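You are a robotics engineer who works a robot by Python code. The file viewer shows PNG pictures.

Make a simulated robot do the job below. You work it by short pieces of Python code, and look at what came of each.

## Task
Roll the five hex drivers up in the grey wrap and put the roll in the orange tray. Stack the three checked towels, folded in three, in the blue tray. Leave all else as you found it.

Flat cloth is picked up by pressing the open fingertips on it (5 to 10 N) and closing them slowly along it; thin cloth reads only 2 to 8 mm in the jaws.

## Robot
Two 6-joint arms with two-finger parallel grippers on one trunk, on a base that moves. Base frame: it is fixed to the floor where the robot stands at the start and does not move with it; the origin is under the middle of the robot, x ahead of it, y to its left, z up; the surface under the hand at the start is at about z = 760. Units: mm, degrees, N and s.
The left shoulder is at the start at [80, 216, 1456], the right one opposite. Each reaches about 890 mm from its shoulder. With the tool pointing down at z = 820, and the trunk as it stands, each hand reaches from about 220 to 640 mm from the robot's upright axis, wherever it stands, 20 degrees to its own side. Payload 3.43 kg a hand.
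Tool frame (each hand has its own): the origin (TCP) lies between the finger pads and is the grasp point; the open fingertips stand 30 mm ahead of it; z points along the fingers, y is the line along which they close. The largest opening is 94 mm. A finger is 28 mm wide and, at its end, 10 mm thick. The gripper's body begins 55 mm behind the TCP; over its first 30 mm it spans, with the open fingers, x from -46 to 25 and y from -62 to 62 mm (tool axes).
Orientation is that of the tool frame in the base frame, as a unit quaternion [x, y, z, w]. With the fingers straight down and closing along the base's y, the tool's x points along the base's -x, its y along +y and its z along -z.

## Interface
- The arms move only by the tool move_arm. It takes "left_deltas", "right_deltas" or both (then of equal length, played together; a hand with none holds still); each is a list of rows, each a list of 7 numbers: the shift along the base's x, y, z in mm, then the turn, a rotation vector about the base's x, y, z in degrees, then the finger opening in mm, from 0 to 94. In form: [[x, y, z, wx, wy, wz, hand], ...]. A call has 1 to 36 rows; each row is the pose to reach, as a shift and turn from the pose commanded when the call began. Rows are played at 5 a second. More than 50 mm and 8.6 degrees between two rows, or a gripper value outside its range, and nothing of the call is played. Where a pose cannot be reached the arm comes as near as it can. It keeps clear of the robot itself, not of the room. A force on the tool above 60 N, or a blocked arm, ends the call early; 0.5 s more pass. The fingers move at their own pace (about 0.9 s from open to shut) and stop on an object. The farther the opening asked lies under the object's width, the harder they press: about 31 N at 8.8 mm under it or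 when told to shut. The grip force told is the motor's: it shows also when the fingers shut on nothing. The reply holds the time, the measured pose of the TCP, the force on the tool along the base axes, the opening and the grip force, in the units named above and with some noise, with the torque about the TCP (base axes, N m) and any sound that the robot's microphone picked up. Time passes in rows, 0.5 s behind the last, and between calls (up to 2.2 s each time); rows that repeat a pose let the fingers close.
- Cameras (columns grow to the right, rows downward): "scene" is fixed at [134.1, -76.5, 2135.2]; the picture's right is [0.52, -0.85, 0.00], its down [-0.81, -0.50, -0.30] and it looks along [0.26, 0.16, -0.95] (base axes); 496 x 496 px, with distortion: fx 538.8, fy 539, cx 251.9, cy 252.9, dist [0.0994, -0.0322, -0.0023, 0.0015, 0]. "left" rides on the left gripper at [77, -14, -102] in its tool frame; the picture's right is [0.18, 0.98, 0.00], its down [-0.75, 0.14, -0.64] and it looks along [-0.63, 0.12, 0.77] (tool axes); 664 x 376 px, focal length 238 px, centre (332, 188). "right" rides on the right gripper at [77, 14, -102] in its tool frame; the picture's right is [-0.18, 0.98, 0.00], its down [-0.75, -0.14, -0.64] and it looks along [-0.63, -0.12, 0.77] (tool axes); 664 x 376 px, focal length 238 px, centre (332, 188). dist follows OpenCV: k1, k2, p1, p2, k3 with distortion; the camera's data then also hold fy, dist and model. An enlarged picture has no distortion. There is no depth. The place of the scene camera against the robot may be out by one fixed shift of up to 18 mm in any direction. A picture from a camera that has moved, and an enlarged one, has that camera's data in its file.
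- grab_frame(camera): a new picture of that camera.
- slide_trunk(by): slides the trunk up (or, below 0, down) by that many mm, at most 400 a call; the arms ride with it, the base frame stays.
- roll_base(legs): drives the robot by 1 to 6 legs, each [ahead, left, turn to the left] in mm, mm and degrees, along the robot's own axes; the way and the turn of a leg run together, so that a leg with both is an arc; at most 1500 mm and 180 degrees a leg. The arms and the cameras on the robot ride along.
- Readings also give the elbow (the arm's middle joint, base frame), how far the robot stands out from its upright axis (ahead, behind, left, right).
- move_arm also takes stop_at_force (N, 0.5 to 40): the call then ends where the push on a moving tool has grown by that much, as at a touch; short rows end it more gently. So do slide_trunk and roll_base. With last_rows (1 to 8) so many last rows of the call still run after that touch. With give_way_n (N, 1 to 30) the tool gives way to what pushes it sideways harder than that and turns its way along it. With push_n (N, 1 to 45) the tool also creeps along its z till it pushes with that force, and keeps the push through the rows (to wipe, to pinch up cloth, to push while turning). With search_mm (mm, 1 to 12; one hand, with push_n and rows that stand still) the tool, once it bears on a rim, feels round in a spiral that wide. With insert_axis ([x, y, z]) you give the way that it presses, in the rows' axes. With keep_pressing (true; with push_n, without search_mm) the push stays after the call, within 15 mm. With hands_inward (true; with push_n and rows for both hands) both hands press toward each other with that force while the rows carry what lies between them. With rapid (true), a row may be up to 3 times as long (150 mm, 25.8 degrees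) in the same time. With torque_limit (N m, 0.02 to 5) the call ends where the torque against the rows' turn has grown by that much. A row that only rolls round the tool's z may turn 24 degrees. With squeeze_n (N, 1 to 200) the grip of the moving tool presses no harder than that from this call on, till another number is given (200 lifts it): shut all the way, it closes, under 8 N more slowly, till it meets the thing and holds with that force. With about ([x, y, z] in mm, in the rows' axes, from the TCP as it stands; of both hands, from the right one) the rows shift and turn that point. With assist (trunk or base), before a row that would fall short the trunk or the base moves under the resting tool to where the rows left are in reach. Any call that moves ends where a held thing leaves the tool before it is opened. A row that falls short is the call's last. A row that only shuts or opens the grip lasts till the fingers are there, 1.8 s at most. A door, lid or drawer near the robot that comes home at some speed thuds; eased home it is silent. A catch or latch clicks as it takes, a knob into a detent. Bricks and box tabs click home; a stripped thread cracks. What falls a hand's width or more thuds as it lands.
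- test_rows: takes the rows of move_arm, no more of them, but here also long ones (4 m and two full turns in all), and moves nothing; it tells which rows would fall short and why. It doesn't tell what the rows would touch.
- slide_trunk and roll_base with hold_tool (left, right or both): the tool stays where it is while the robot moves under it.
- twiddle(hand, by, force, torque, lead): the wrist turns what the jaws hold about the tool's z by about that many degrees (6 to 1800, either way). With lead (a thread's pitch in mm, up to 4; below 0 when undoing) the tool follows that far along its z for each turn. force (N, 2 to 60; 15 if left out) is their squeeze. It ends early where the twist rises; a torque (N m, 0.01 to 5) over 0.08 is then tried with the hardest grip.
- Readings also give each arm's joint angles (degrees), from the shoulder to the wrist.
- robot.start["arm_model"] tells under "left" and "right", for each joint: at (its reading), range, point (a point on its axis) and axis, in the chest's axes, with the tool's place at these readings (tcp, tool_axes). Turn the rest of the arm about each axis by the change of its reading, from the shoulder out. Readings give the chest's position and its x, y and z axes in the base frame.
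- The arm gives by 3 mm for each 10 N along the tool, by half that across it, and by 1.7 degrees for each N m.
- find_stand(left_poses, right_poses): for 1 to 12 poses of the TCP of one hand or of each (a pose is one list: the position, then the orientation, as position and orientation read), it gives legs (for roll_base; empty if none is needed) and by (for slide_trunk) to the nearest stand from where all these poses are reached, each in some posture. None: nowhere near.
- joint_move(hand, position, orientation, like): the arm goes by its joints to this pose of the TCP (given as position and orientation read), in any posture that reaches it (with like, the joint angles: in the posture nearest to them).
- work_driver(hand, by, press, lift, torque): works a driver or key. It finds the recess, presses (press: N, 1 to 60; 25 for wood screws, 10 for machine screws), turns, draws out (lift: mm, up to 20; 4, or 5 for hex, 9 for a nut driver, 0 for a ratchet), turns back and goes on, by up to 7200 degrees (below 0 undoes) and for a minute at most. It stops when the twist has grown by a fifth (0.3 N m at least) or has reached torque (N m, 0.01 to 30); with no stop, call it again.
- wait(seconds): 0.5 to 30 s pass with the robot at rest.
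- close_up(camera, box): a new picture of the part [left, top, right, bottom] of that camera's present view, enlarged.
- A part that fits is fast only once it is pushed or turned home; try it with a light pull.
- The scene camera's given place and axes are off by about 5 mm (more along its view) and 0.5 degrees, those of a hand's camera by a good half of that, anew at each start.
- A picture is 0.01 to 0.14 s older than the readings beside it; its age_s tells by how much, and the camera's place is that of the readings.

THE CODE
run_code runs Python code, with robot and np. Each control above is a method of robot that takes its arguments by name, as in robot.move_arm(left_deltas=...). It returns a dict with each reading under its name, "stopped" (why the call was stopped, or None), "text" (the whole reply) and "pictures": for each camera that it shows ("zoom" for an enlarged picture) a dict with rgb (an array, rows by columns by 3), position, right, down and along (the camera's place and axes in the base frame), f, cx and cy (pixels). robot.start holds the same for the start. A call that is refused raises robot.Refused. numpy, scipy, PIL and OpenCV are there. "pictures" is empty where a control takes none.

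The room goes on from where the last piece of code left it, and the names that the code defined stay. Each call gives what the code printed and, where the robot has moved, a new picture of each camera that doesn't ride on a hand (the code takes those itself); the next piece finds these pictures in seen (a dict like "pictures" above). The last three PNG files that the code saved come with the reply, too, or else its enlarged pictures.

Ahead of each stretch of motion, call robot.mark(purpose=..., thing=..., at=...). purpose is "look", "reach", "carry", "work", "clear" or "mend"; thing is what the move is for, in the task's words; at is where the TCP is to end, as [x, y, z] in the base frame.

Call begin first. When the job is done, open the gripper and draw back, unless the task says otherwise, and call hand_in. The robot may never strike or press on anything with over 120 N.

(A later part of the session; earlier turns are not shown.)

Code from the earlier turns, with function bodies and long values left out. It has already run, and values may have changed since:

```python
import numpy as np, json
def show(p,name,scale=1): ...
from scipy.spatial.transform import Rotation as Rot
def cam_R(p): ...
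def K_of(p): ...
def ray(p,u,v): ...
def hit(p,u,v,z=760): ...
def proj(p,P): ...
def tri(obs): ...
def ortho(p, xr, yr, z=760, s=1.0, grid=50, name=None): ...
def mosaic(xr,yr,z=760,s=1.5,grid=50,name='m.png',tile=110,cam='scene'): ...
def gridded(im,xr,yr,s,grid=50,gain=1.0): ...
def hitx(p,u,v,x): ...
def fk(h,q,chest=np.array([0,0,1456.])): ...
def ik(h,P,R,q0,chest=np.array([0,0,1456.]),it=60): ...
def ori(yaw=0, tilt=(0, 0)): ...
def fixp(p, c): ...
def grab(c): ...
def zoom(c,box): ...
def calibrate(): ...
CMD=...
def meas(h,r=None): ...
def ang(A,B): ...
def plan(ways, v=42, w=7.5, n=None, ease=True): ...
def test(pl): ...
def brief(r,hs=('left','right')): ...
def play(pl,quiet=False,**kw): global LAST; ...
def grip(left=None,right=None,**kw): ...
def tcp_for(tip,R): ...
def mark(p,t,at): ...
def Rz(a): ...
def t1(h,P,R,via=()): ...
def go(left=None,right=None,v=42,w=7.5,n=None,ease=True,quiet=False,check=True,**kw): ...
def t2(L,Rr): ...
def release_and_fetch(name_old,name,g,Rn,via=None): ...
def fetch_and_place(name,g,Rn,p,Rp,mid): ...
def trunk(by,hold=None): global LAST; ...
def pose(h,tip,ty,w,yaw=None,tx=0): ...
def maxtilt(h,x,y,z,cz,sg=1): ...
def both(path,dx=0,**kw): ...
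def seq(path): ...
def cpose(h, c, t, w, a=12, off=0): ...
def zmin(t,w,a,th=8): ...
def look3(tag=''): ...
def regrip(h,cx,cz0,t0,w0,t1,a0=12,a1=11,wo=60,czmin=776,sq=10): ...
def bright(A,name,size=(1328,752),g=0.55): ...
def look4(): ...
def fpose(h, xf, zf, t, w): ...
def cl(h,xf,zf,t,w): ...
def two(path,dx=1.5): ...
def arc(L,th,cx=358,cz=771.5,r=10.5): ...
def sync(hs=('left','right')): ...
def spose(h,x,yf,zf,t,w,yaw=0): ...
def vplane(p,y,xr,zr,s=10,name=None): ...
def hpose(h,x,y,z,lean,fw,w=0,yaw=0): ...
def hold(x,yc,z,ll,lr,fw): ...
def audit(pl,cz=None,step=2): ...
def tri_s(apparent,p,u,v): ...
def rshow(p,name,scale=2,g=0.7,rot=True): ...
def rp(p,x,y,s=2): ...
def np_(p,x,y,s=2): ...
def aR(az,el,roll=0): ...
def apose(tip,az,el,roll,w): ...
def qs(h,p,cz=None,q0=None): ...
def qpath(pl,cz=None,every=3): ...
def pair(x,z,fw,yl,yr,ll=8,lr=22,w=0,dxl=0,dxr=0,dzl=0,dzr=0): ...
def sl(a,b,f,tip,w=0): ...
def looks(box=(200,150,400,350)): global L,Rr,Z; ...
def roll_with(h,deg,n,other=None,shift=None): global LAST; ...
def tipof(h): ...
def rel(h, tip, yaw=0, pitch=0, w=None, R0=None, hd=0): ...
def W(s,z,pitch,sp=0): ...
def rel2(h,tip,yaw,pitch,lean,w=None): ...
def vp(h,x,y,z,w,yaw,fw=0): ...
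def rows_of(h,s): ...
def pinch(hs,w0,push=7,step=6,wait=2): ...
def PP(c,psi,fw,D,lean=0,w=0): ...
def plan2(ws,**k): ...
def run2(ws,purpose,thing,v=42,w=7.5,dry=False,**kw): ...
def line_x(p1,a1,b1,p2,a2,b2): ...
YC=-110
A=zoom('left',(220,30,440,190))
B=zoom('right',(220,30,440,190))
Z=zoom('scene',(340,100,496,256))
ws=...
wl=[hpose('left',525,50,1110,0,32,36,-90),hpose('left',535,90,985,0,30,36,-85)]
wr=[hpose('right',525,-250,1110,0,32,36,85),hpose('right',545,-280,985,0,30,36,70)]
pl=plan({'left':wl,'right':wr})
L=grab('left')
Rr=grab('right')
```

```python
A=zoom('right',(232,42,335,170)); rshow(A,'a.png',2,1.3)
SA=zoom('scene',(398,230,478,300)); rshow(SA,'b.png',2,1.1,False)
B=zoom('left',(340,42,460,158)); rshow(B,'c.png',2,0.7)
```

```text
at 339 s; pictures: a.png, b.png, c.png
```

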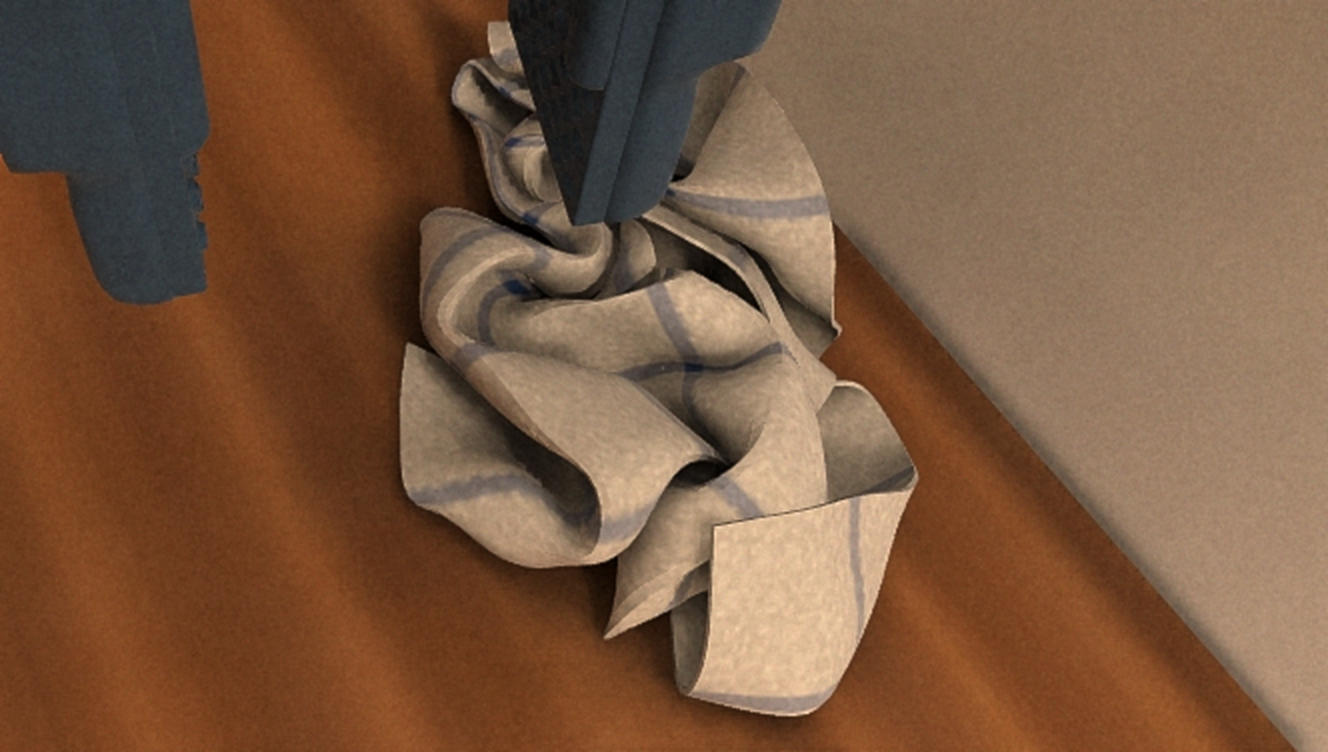

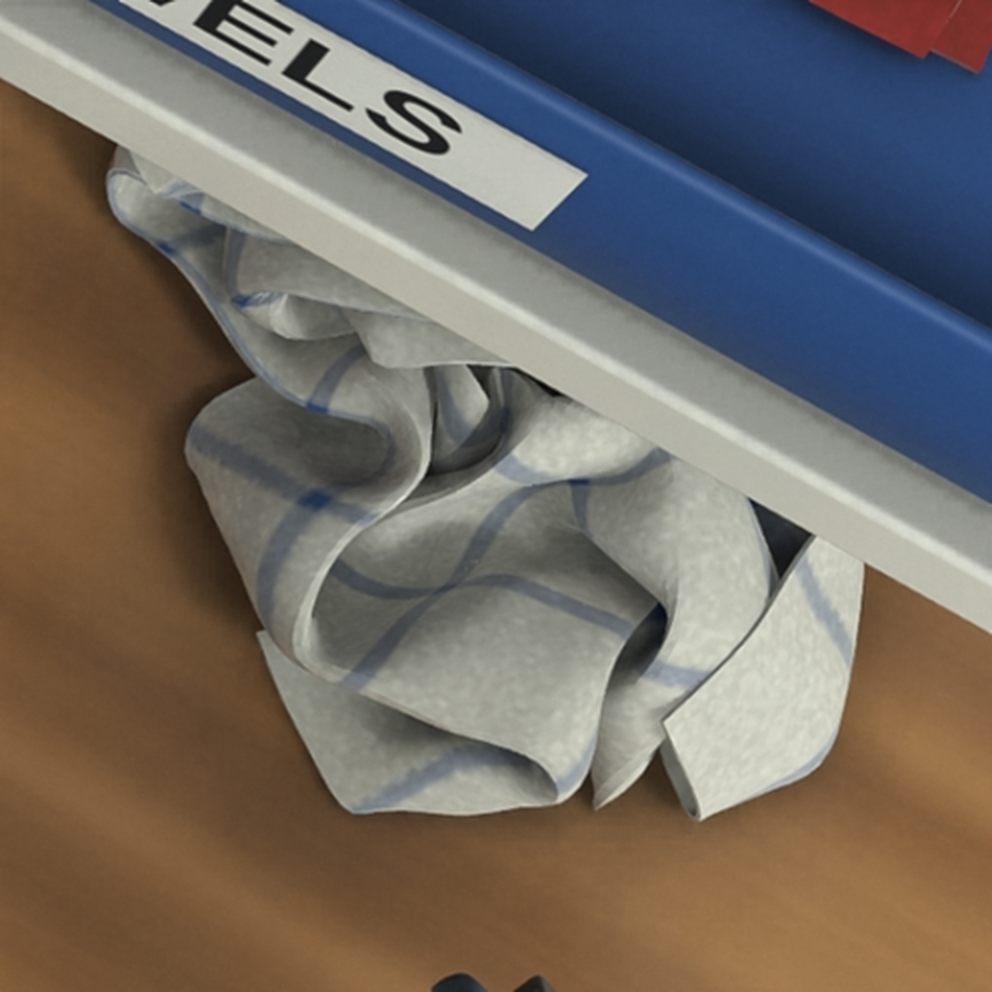

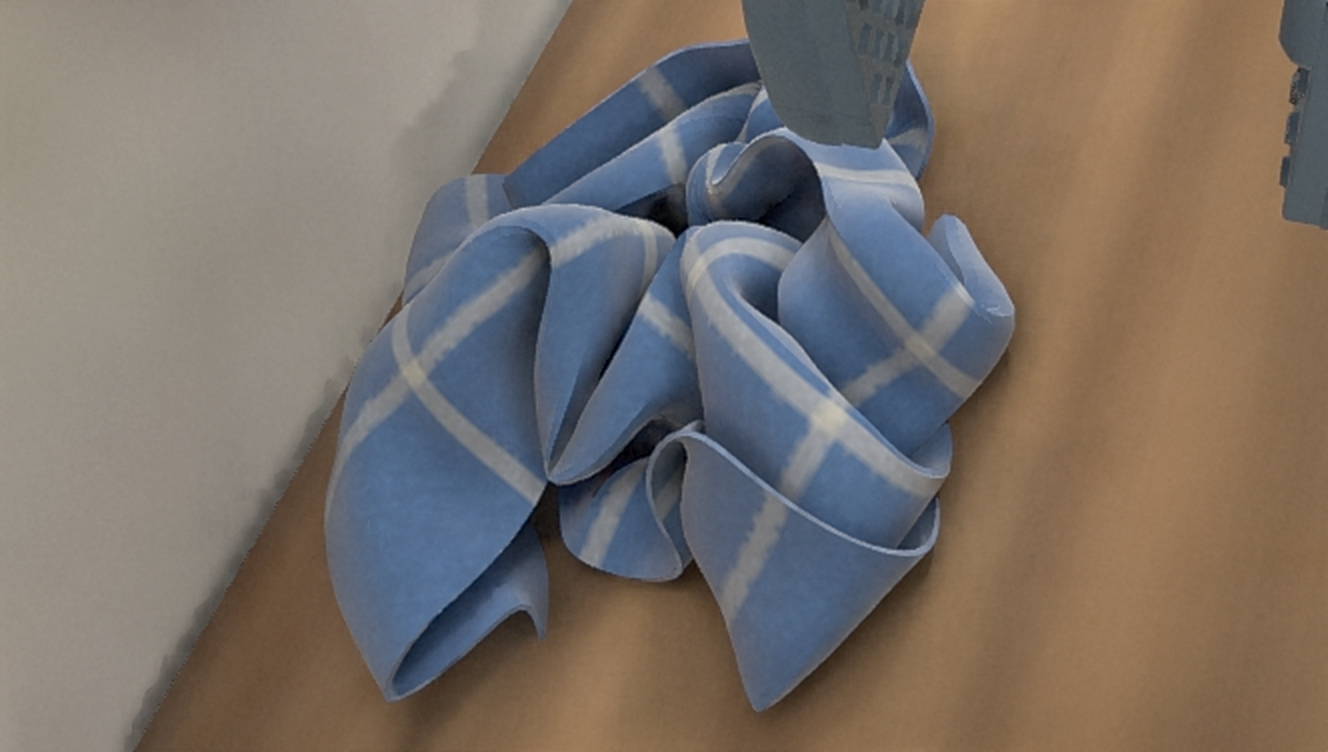

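```python
for nm,a,c in [('W1',(714,526),(665,720)),('W1 top stripe',(855,497),(797,557)),('W1 low stripe',(693,695),(700,820)),('W1 cross',(835,690),(828,755)),('W2',(408,343),(258,632)),('W2 stripe',(411,499),(352,810)),('tip',(606,639),(597,808)),('ridge',(462,358),(345,688)),('ridge2',(602,538),(560,792)),('crossb',(690,368),(578,483))]:
    print(nm,tri([rp(A,*a),np_(SA,*c)]))
```

```text
W1 (array([ 685. , -310.9,  794.7]), [2.5256649406254916, 2.5256649406253953])
W1 top stripe (array([ 730.5, -319.1,  793.4]), [2.3171695913642725, 2.317169591364371])
W1 low stripe (array([ 681.4, -331. ,  767.1]), [2.4120143379462857, 2.4120143379463044])
W1 cross (array([ 702.3, -344.8,  780. ]), [2.0519660720409267, 2.051966072040902])
W2 (array([ 671.5, -238.9,  762.3]), [1.7337929083484473, 1.733792908348394])
W2 stripe (array([ 647.8, -271.9,  762.8]), [1.5873390184457137, 1.5873390184455962])
tip (array([ 674.7, -313.4,  761.7]), [2.24295270539826, 2.2429527053982876])
ridge (array([ 661.3, -256.1,  784.7]), [1.8484541879231842, 1.8484541879230831])
ridge2 (array([ 663.6, -301.3,  787.5]), [2.0397689158576426, 2.0397689158575347])
crossb (array([ 725.5, -276.5,  782.8]), [2.6855792515641648, 2.6855792515640076])
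at 339 s; pictures: none, as the robot has not moved
```

```python
def frame(z,y):
    z=np.array(z,float);z/=np.linalg.norm(z);y=np.array(y,float);y-=z*(y@z);y/=np.linalg.norm(y)
    return np.column_stack([np.cross(y,z),y,z])
def rpose(tip,R,w): return (tcp_for(tip,R),R,w)
Rg=frame((0.56,-0.50,-0.66),(0.13,0.80,-0.58)); print(Rg.round(2))
W1=np.array([685.,-312,794])
tip=W1+24*Rg[:,2]-5*Rg[:,1]
g=rpose(tip,Rg,22); print(tip,qs('right',g),test(plan({'right':[g]})))
pre=rpose(tip-42*Rg[:,2],Rg,22)
mid=sl(tuple(CMD['right']),pre,.7,(615,-280,850),28)
pl=plan({'right':[mid,pre]},v=[35,25]); print(len(pl['right']),test(pl)); audit(pl)
mark('reach','white checked towel',g[0]); play(pl)
A2=zoom('right',(230,60,430,200)); rshow(A2,'a.png',2,1.0)
Rr=grab('right'); rshow(Rr,'r.png',2,1.0)
```

```text
[[-0.8  0.1  0.6]
 [-0.2  0.8 -0.5]
 [-0.5 -0.6 -0.7]]
[ 697.9 -328.2  780.9] (array([ -0.,  33.,   0.,  26., -60., -33.,  39.]), np.float64(8.0)) right hand would fall short: row 10 (row 10: the arm is stretched; short by 6.0 mm and 2.0 degrees; the last pose is in reach with the trunk moved by -100.0 mm; with assist the robot looks for a place from which the rows are in reach)
11 every row is in reach
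  right least clearance (57, 10, 'hand', [618.0, -257.0, 875.0], 700) max y -141
  right [ 657.4 -291.4  828.7] F [-1.3 -1.3  2. ] w 21.4 g 0.1 q [ -4.  24.   0.  45. -52. -43.  30.]
  t 341.4 chest z 1427.6 stopped None ["right joints allow a turn about the tool's z of: [140.0, -200.0]"]
at 341 s; pictures: scene, a.png, r.png
```

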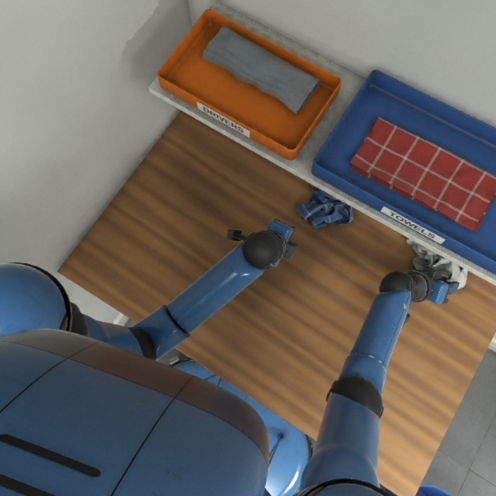

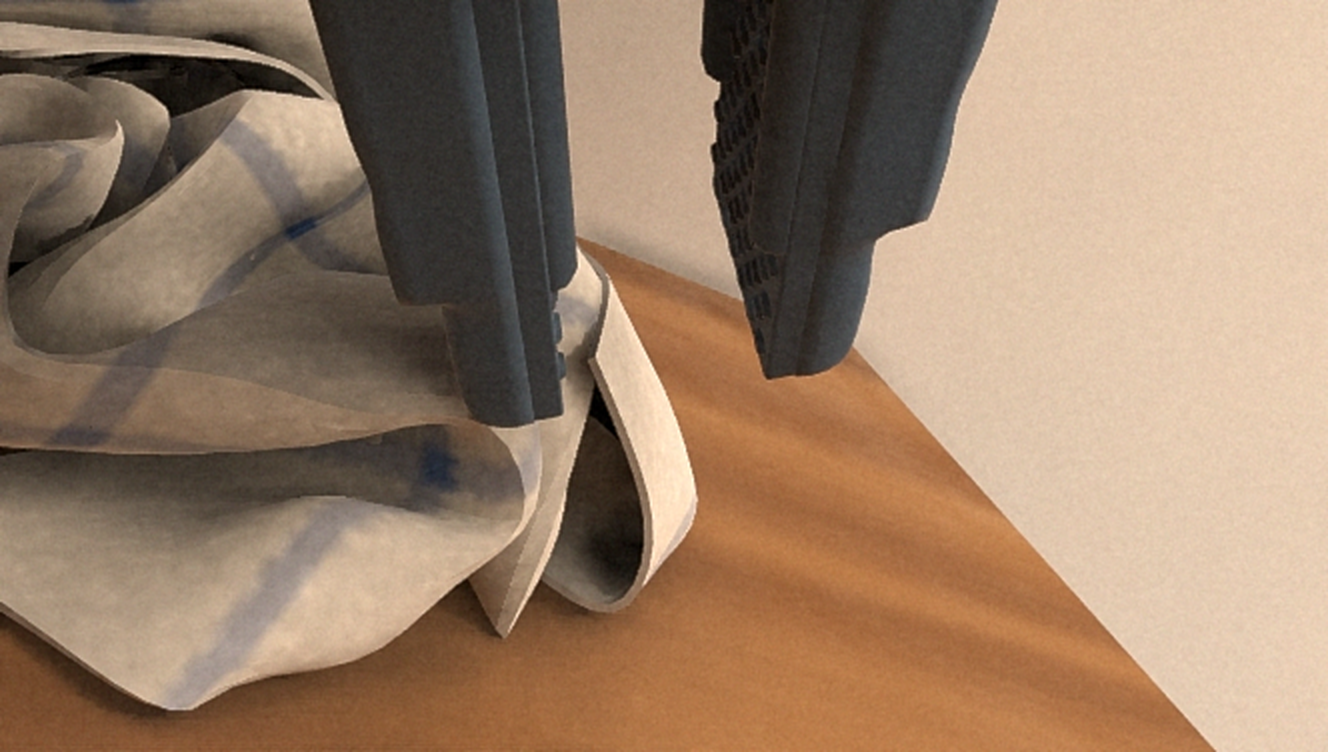

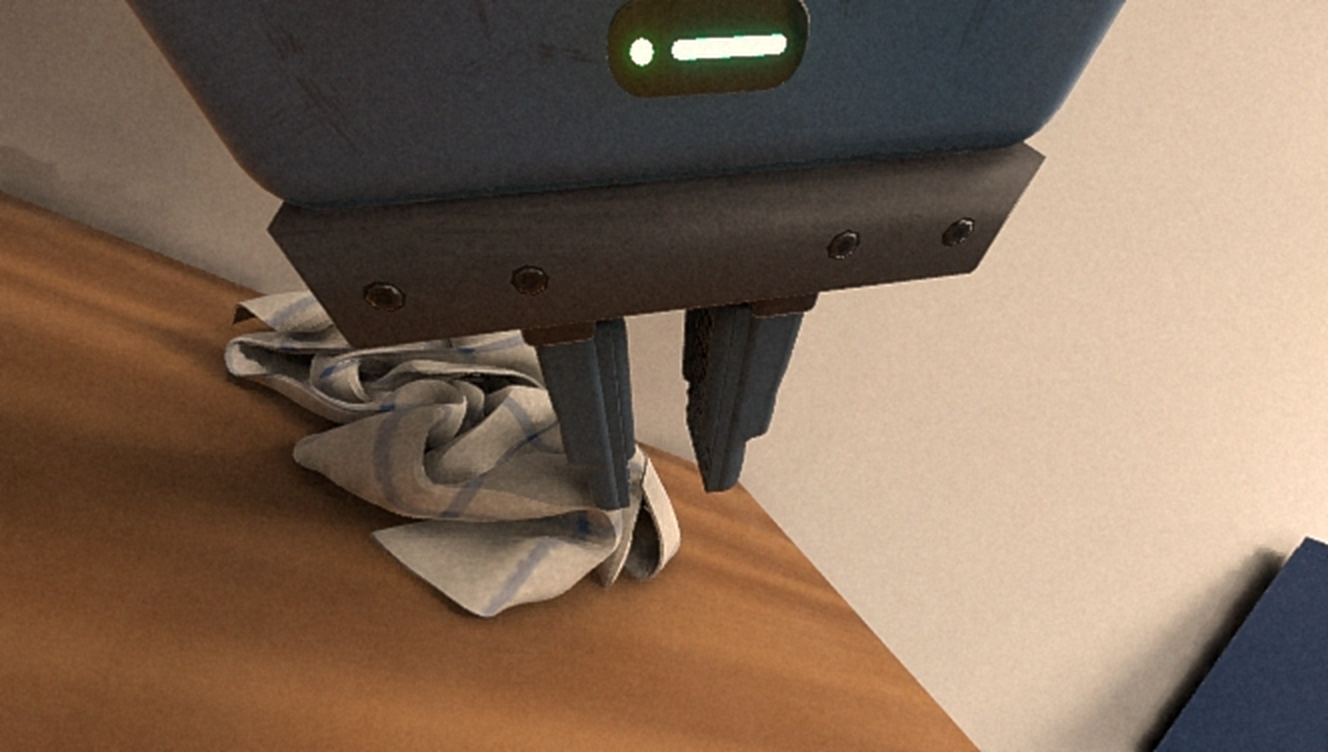

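```python
P,R=meas('right')
for nm,a,c in [('W1',(714,526),(591,360)),('top stripe',(855,497),(606,278)),('low stripe',(693,695),(646,578)),('tip',(606,639),(505,637)),('lobe stripe',(765,515),(598,318)),('ridge2',(602,538),(525,470))]:
    X,e=tri([rp(A,*a),rp(A2,*c)]); print(nm,X,np.round(e,1),R.T@(X-P))
```

```text
W1 [ 683.2 -308.8  794.6] [0.1 0.1] [ 0.4  7.  45.7]
top stripe [ 721.5 -319.3  795.9] [2.7 2.7] [-29.3   1.7  71.5]
low stripe [ 678.6 -328.5  769.9] [1.4 1.4] [21.6  3.7 69.2]
tip [ 674.  -311.4  761. ] [0.3 0.3] [26.  22.3 63.9]
lobe stripe [ 696.  -312.2  796. ] [0.4 0.4] [-10.1   4.8  53.5]
ridge2 [ 662.8 -299.4  787.5] [0.7 0.7] [18.7 16.6 34.2]
at 341 s; pictures: none, as the robot has not moved
```

```python
R2=Rot.from_rotvec(R[:,1]*np.radians(-5)).as_matrix()@CMD['right'][1]
print(R2[:,2],CMD['right'][1][:,2])
tip=tipof('right')+R@[2,0,37]
g=rpose(tip,R2,22); print(tip,qs('right',g))
go(right=[g],v=16,stop_at_force=10)
A3=zoom('right',(230,60,430,200)); rshow(A3,'a.png',2,1.0)
```

```text
[ 0.6 -0.5 -0.6] [ 0.6 -0.5 -0.7]
[ 693.4 -326.4  783.2] (array([ -0.,  35.,   0.,  16., -80., -29.,  59.]), np.float64(0.0))
  right [ 674.7 -311.2  800.8] F [-0.3  0.4  2.4] w 21.3 g 0.0 q [ -0.  35.   0.  17. -78. -30.  58.]
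  t 343.4 chest z 1426.5 stopped None ["right joints allow a turn about the tool's z of: [110.0, -240.0]"]
at 344 s; pictures: scene, a.png
```

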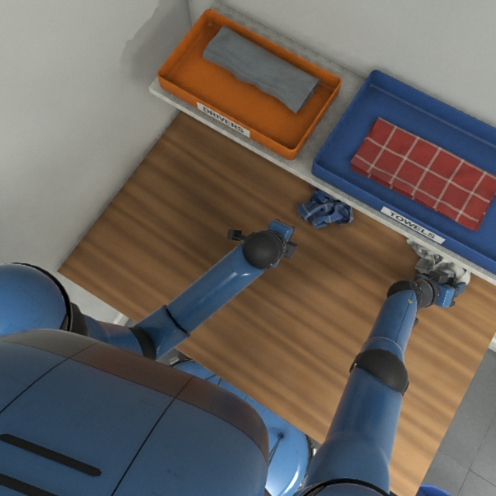

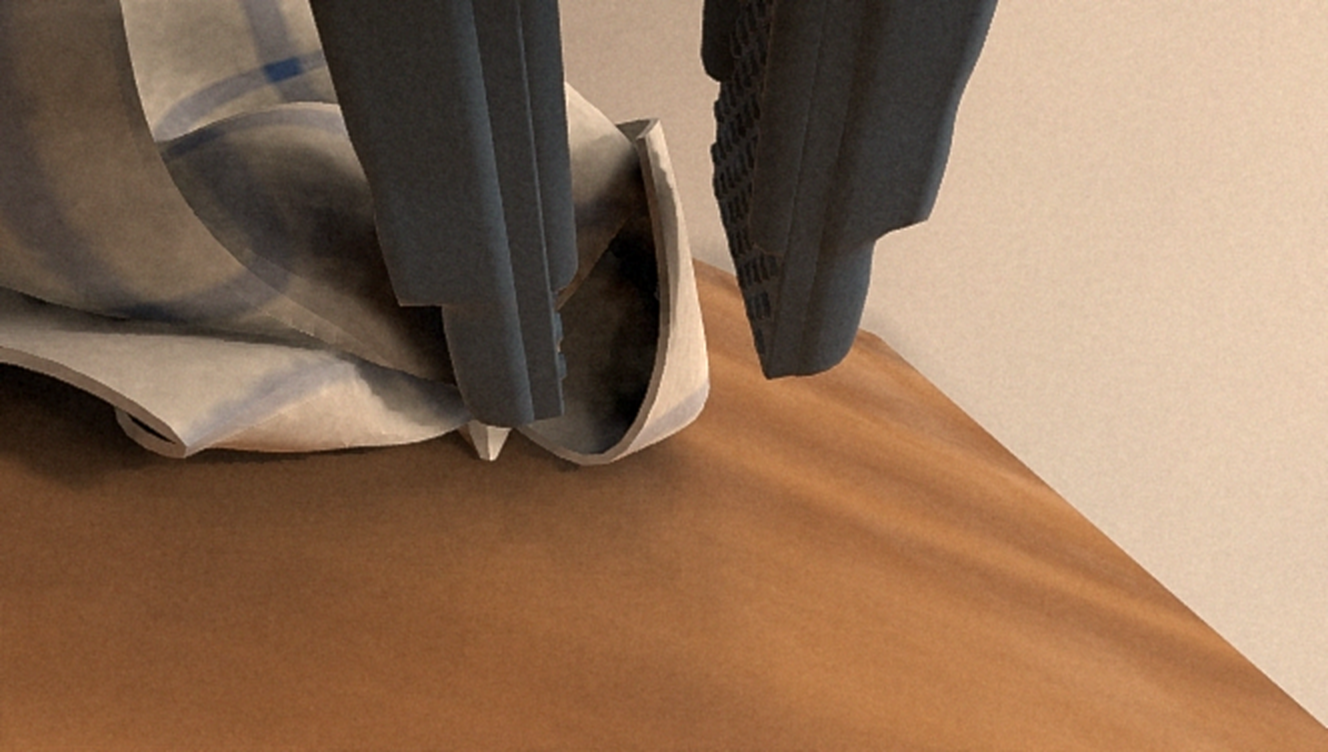

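```python
grip(right=0)
A3=zoom('right',(230,60,430,200)); rshow(A3,'a.png',2,1.0)
def R_hang(h,az,el,cam):
    # closing direction in the upright plane; cam=+1: camera on the hand's left side, -1: on its right
    return aR(az,el,-90*cam)
Rh=R_hang('right',50,-6,-1); print(Rh.round(2))
r0=tuple(CMD['right']); hang=rpose((505,-130,1350),Rh,0)
wr=[rpose((655,-305,815),r0[1],0),sl(r0,hang,.22,(555,-275,900)),sl(r0,hang,.62,(505,-205,1110)),hang]
l0=tuple(CMD['left']); view=apose((440,130,945),-66,-5,0,60)
wl=[sl(l0,view,.08,(528,93,910),38),sl(l0,view,.3,(500,110,925),42),sl(l0,view,.68,(462,125,940),52),view]
pl=plan({'left':wl,'right':wr},v=[25,42,46,46],w=8); t=test(pl); print(len(pl['left']),t); audit(pl); qpath(pl,every=4)
```

```text
right [ 674.5 -311.4  801. ] F [-0.6  0.3  2. ] w 1.7 g 30.8 q [ -0.  35.   0.  17. -79. -30.  59.]
  t 344.4 chest z 1426.6 stopped None ["right joints allow a turn about the tool's z of: [110.0, -240.0]"]
[[ 0.8 -0.1  0.6]
 [-0.6 -0.1  0.8]
 [-0.  -1.  -0.1]]
18 every row is in reach
  left least clearance (94, 17, 'cam', [371.0, 251.0, 880.0], 700) max y 392
  right least clearance (33, 0, 'cam', [545.0, -268.0, 819.0], 700) max y -142
  left 0 [-20.   1.   0. 104.  -8. -76. -65.] 0.0
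  left 4 [ -7.  -6.   0. 111.  14. -74. -74.] 0.0
  left 8 [  9. -10.   0. 111.  43. -76. -87.] 0.0
  left 12 [ 20. -10.   0. 102.  66. -83. -95.] 0.0
  left 16 [  26.   -8.    0.   88.   83.  -90. -101.] 0.0
  left 17 [  26.   -7.    0.   86.   85.  -91. -101.] 0.0
  right 0 [ -1.  28.   0.  33. -65. -32.  43.] 0.0
  right 4 [ -3.  -6.   0.  88. -46. -33.   7.] 0.0
  right 8 [  5. -22.   0. 117.  10. -21. -68.] 0.0
  right 12 [  17.  -19.    0.  136.   53.  -51. -117.] 0.0
  right 16 [  19.   12.    0.  143.   66.  -85. -111.] 0.0
  right 17 [  19.   17.    0.  142.   68.  -88. -109.] 0.0
at 344 s; pictures: scene, a.png
```

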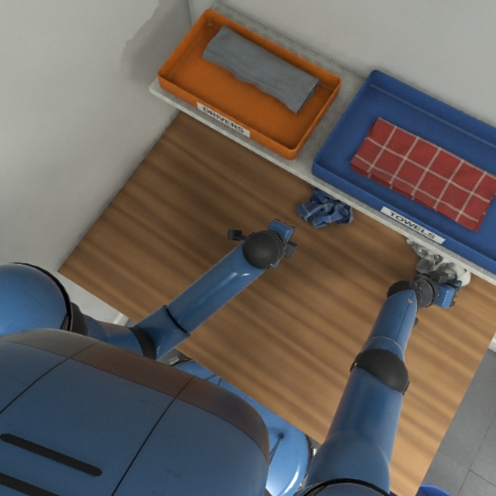

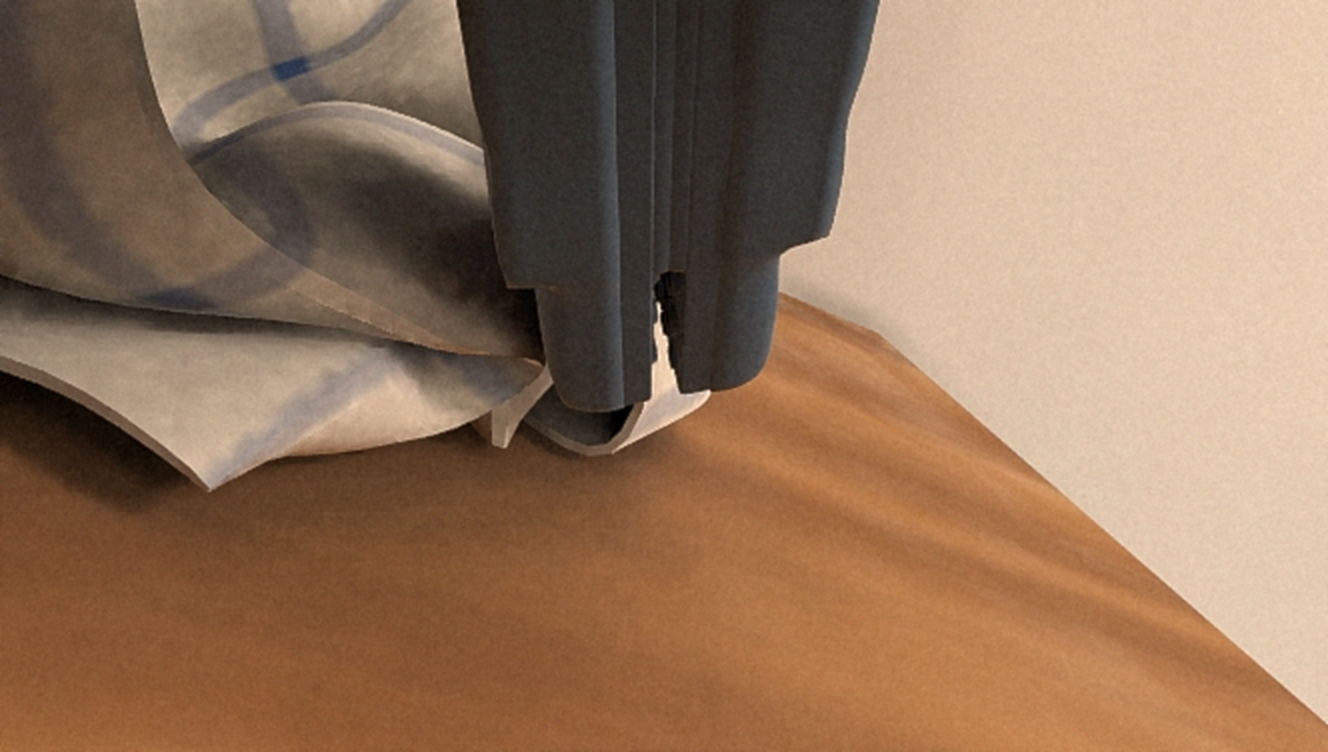

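```python
hang=rpose((520,0,1355),R_hang('right',8,-8,-1),0)
wr=[rpose((655,-305,815),r0[1],0),sl(r0,hang,.22,(555,-275,900)),sl(r0,hang,.55,(520,-180,1110)),sl(r0,hang,.82,(518,-75,1270)),hang]
view=apose((440,215,965),-60,-8,0,60)
wl=[sl(l0,view,.08,(528,97,910),38),sl(l0,view,.3,(505,130,925),42),sl(l0,view,.6,(472,175,945),50),sl(l0,view,.83,(452,202,958),56),view]
pl=plan({'left':wl,'right':wr},v=[25,42,46,46,44],w=8); t=test(pl); print(len(pl['left']),t); audit(pl); qpath(pl,every=6)
if 'every row is in reach' in t:
    mark('carry','white checked towel',hang[0]); play(pl)
    L=grab('left'); rshow(L,'l.png',2,0.9)
    Rr=grab('right'); rshow(Rr,'r.png',2,0.9)
    Z=zoom('scene',(260,130,420,290)); rshow(Z,'z.png',2,1.0,False)
```

```text
18 every row is in reach
  left least clearance (99, 0, 'hand', [484.0, 93.0, 993.0], 1100) max y 465
  right least clearance (33, 0, 'cam', [545.0, -268.0, 819.0], 700) max y 44
  left 0 [-20.   1.   0. 104.  -9. -76. -65.] 0.0
  left 6 [  5.  -8.   0. 113.  29. -75. -82.] 0.0
  left 12 [ 29.  -8.   0. 105.  62. -88. -95.] 0.0
  left 17 [ 39.  -5.   0.  90.  81. -99. -96.] 0.0
  right 0 [ -1.  28.   0.  33. -65. -32.  43.] 0.0
  right 6 [-10. -12.   0. 105. -49. -45.   1.] 0.0
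  right 12 [-29.  -9.   0. 141. -40. -65. -44.] 0.0
  right 17 [-41.  19.   0. 144. -33. -84. -81.] 0.0
  left [423.9 240.2 968.6] F [ 2.4 -0.2 -2.4] w 60.8 g 0.1 q [ 40.  -6.   0.  90.  81. -99. -96.]
  right [ 490.8   -3.7 1358.9] F [-0.1 -0.9  1.5] w 1.7 g 31.0 q [-41.  18.   0. 144. -33. -83. -81.]
  t 348.7 chest z 1426.6 stopped None ["left joints allow a turn about the tool's z of: [70.0, -260.0]", "right joints allow a turn about the tool's z of: [250.0, -90.0]"]
at 352 s; pictures: scene, l.png, r.png, z.png
```

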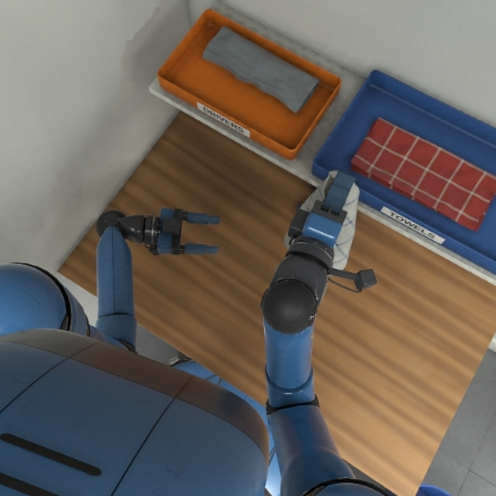

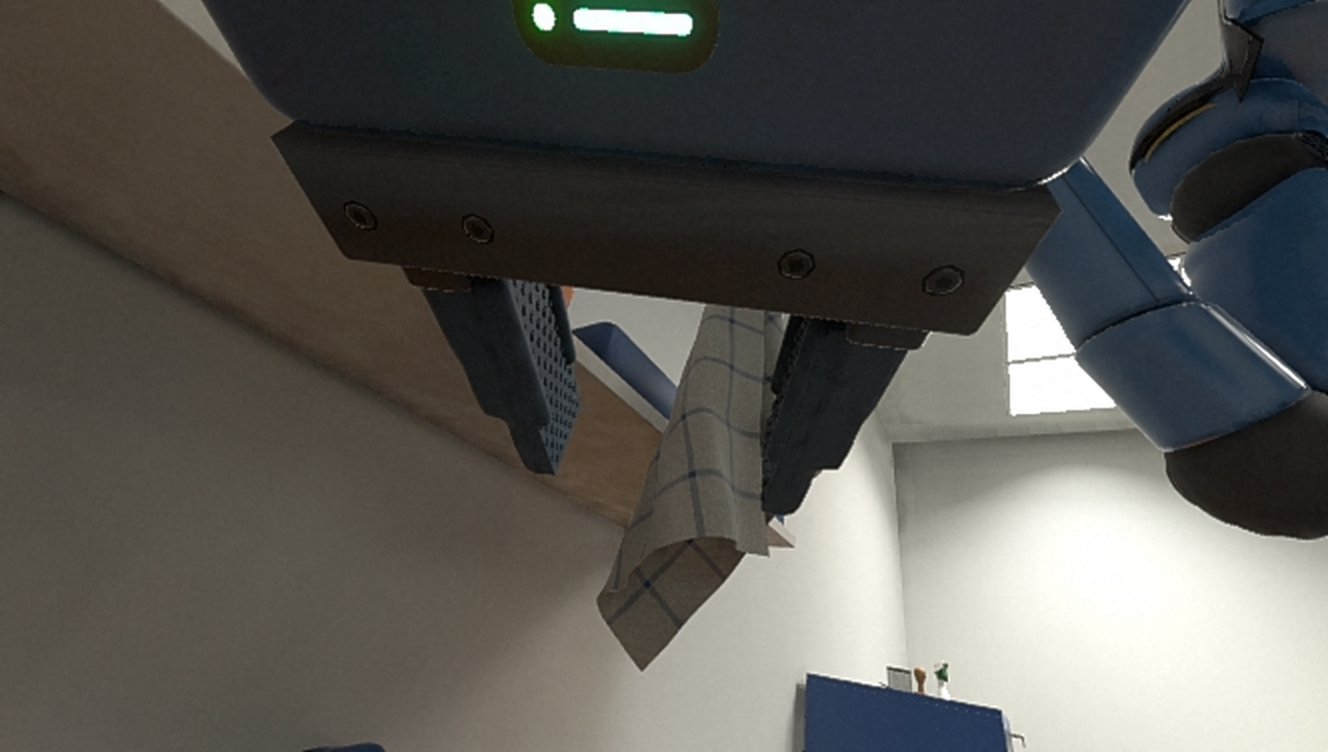

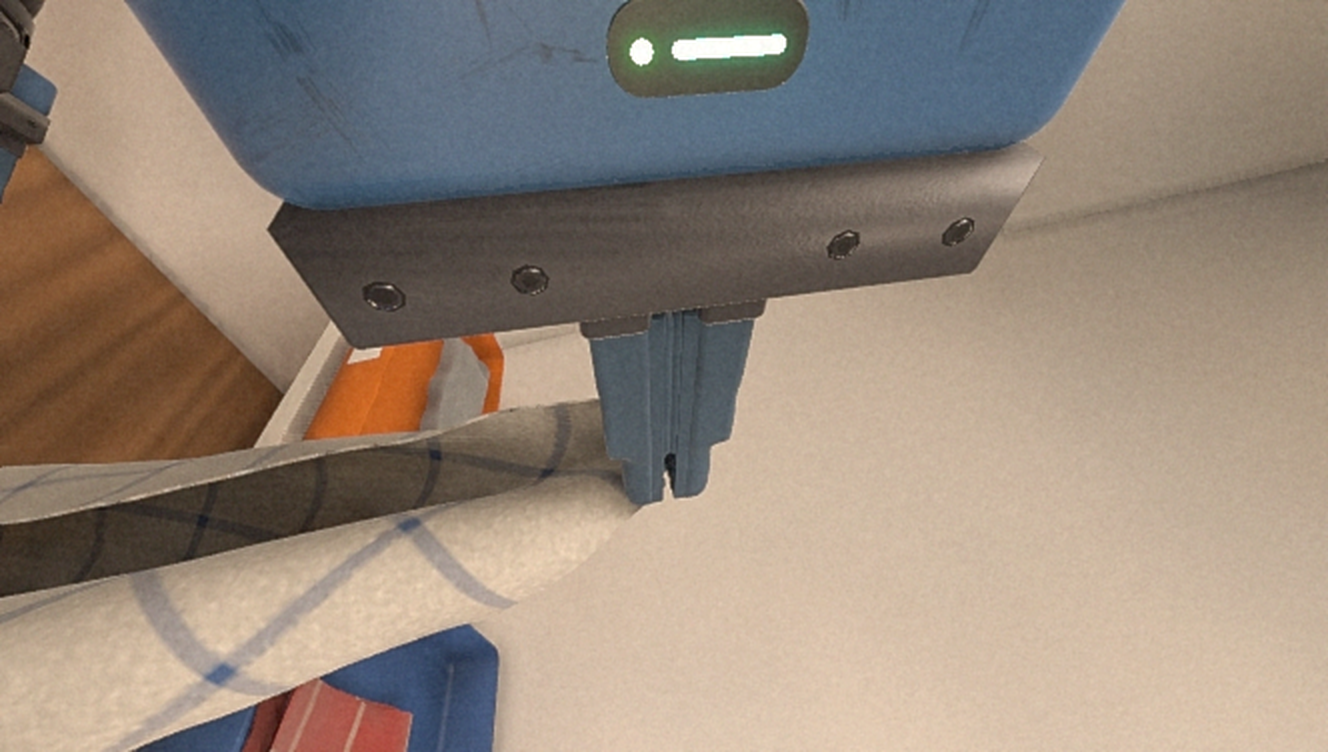

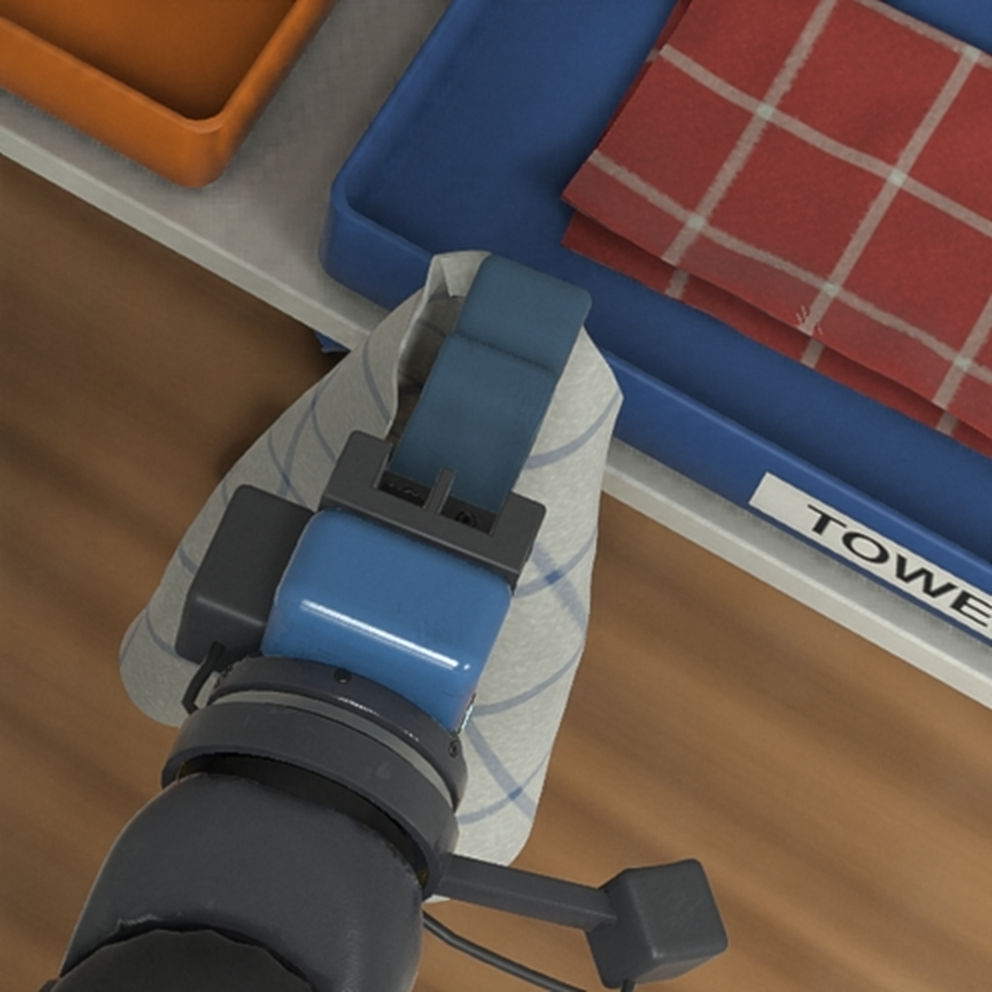

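```python
A=zoom('left',(250,30,390,230)); rshow(A,'a.png',2,0.6)
for y in (60,30,0,-30):
    p,u,v=rp(L,768,555); r=ray(p,u,v); o=np.array(p['position']); print('corner',o+r*(y-o[1])/r[1])
    p,u,v=rp(L,642,669); r=ray(p,u,v); print('   tip',o+r*(y-o[1])/r[1])
for z in(1040,1000,960): print(hit(*np_(Z,122,665),z),hit(*np_(Z,175,725),z))
```

```text
corner [463.7  60.  972.7]
   tip [535.1  60.  905.3]
corner [475.6  30.  979.9]
   tip [555.  30. 905.]
corner [487.5   0.  987.2]
   tip [574.9   0.  904.8]
corner [499.5 -30.  994.4]
   tip [594.8 -30.  904.5]
[ 483.8   83.4 1040. ] [ 474.6   56.8 1040. ]
[ 496.6   89.1 1000. ] [ 487.2   61.5 1000. ]
[509.5  94.8 960. ] [499.7  66.2 960. ]
at 354 s; pictures: a.png
```

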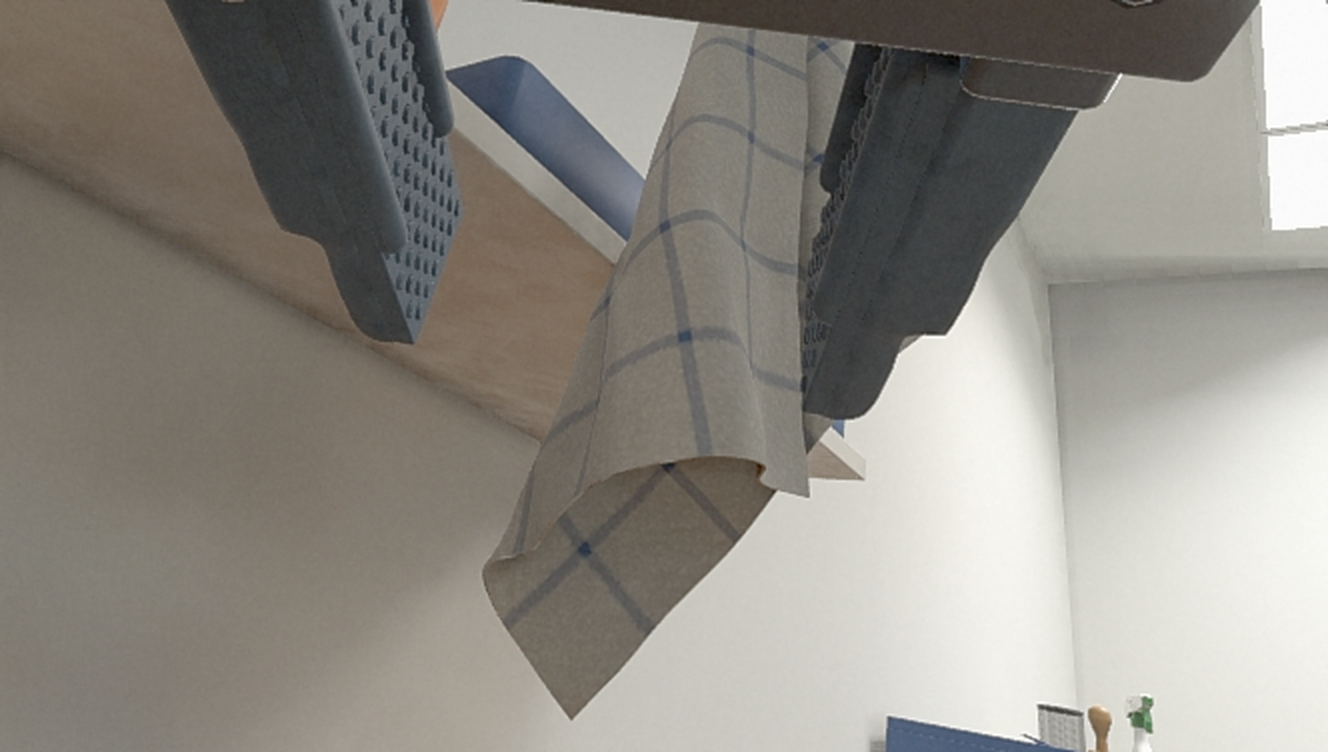

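```python
ways={'left':[apose((410,120,958),-25,2,0,56),apose((418,-5,958),25,14,0,50)]}
pl=plan(ways,w=8); t=test(pl); print(len(pl['left']),t); audit(pl); qpath(pl,every=6)
if 'every row is in reach' in t:
    mark('reach','white checked towel',pl['left'][-1][0]); play(pl)
    L2=grab('left'); rshow(L2,'l.png',2,0.7)
    A2=zoom('left',(230,40,440,200)); rshow(A2,'a.png',2,0.6)
```

```text
12 left hand would fall short: row 2, 3, 4, 5, 6, 7, 8, 9, 10, 11, 12 (row 2: the arm would meet the robot's body; short by 8.0 mm and 2.0 degrees; no clear posture reaches the last pose from here; it does with the base -71.0 mm ahead and -71.0 to the left; with assist the robot looks for a place from which the rows are in reach)
  left least clearance (65, 11, 'cam', [325.0, -64.0, 851.0], 700) max y 485
  left 0 [ 39. -10.   0.  93.  83. -94. -97.] 0.0
  left 6 [ -42.  -35.    0.   98.  164.  -25. -172.] 197.7
  left 11 [ -84.  -44.    0.   97.  164.  -23. -172.] 520.3
at 354 s; pictures: scene
```

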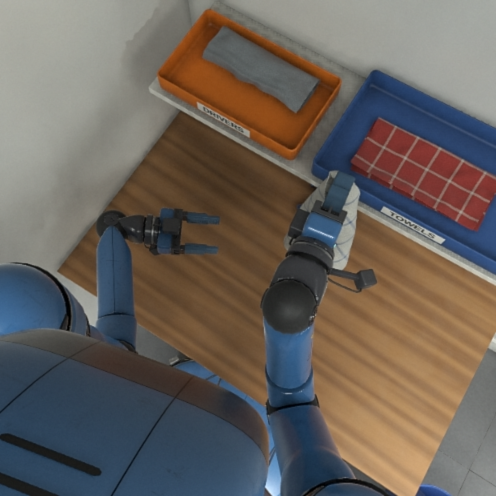

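```python
r0=tuple(CMD['right']); hang2=rpose((508,-45,1355),R_hang('right',-48,-6,-1),0)
ways={'left':[apose((450,135,975),-55,-4,0,56),apose((438,62,980),-38,0,0,50)],'right':[sl(r0,hang2,.5,(514,-25,1355)),hang2]}
pl=plan(ways,v=30,w=6); t=test(pl); print(len(pl['left']),t); audit(pl); qpath(pl,every=4)
if 'every row is in reach' in t:
    mark('reach','white checked towel',pl['left'][-1][0]); play(pl)
    L2=grab('left'); rshow(L2,'l.png',2,0.7)
    A2=zoom('left',(230,40,440,200)); rshow(A2,'a.png',2,0.6)
    Z=zoom('scene',(270,160,400,290)); rshow(Z,'z.png',2,1.0,False)
```

```text
11 every row is in reach
  left least clearance (117, 10, 'cam', [325.0, 132.0, 903.0], 700) max y 455
  right least clearance (201, 10, 'hand', [441.0, 29.0, 1365.0], 1120) max y 177
  left 0 [ 38.  -6.   0.  91.  82. -97. -96.] 0.0
  left 4 [ 27. -13.   0.  96.  86. -82. -96.] 0.0
  left 8 [   8.  -23.    0.  103.   97.  -52. -103.] 0.0
  left 10 [  -3.  -26.    0.  104.  107.  -37. -111.] 0.0
  right 0 [-43.  19.   0. 144. -38. -84. -79.] 0.0
  right 4 [-51.  23.   0. 133. -67. -88. -68.] 0.0
  right 8 [-52.  30.   0. 119. -88. -96. -58.] 0.0
  right 10 [ -52.   33.    0.  112.  -94. -100.  -55.] 0.0
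  left [413.8  80.5 979.2] F [-0.3  1.1 -1.7] w 48.9 g 0.0 q [  -3.  -27.    0.  104.  107.  -37. -111.]
  right [ 488.2  -22.3 1358.2] F [1.1 2.1 2.5] w 1.7 g 31.4 q [ -52.   32.    0.  113.  -94. -100.  -55.]
  t 356.7 chest z 1426.6 stopped None ["left joints allow a turn about the tool's z of: [60.0, -280.0]", "right joints allow a turn about the tool's z of: [220.0, -110.0]"]
at 358 s; pictures: scene, l.png, a.png, z.png
```

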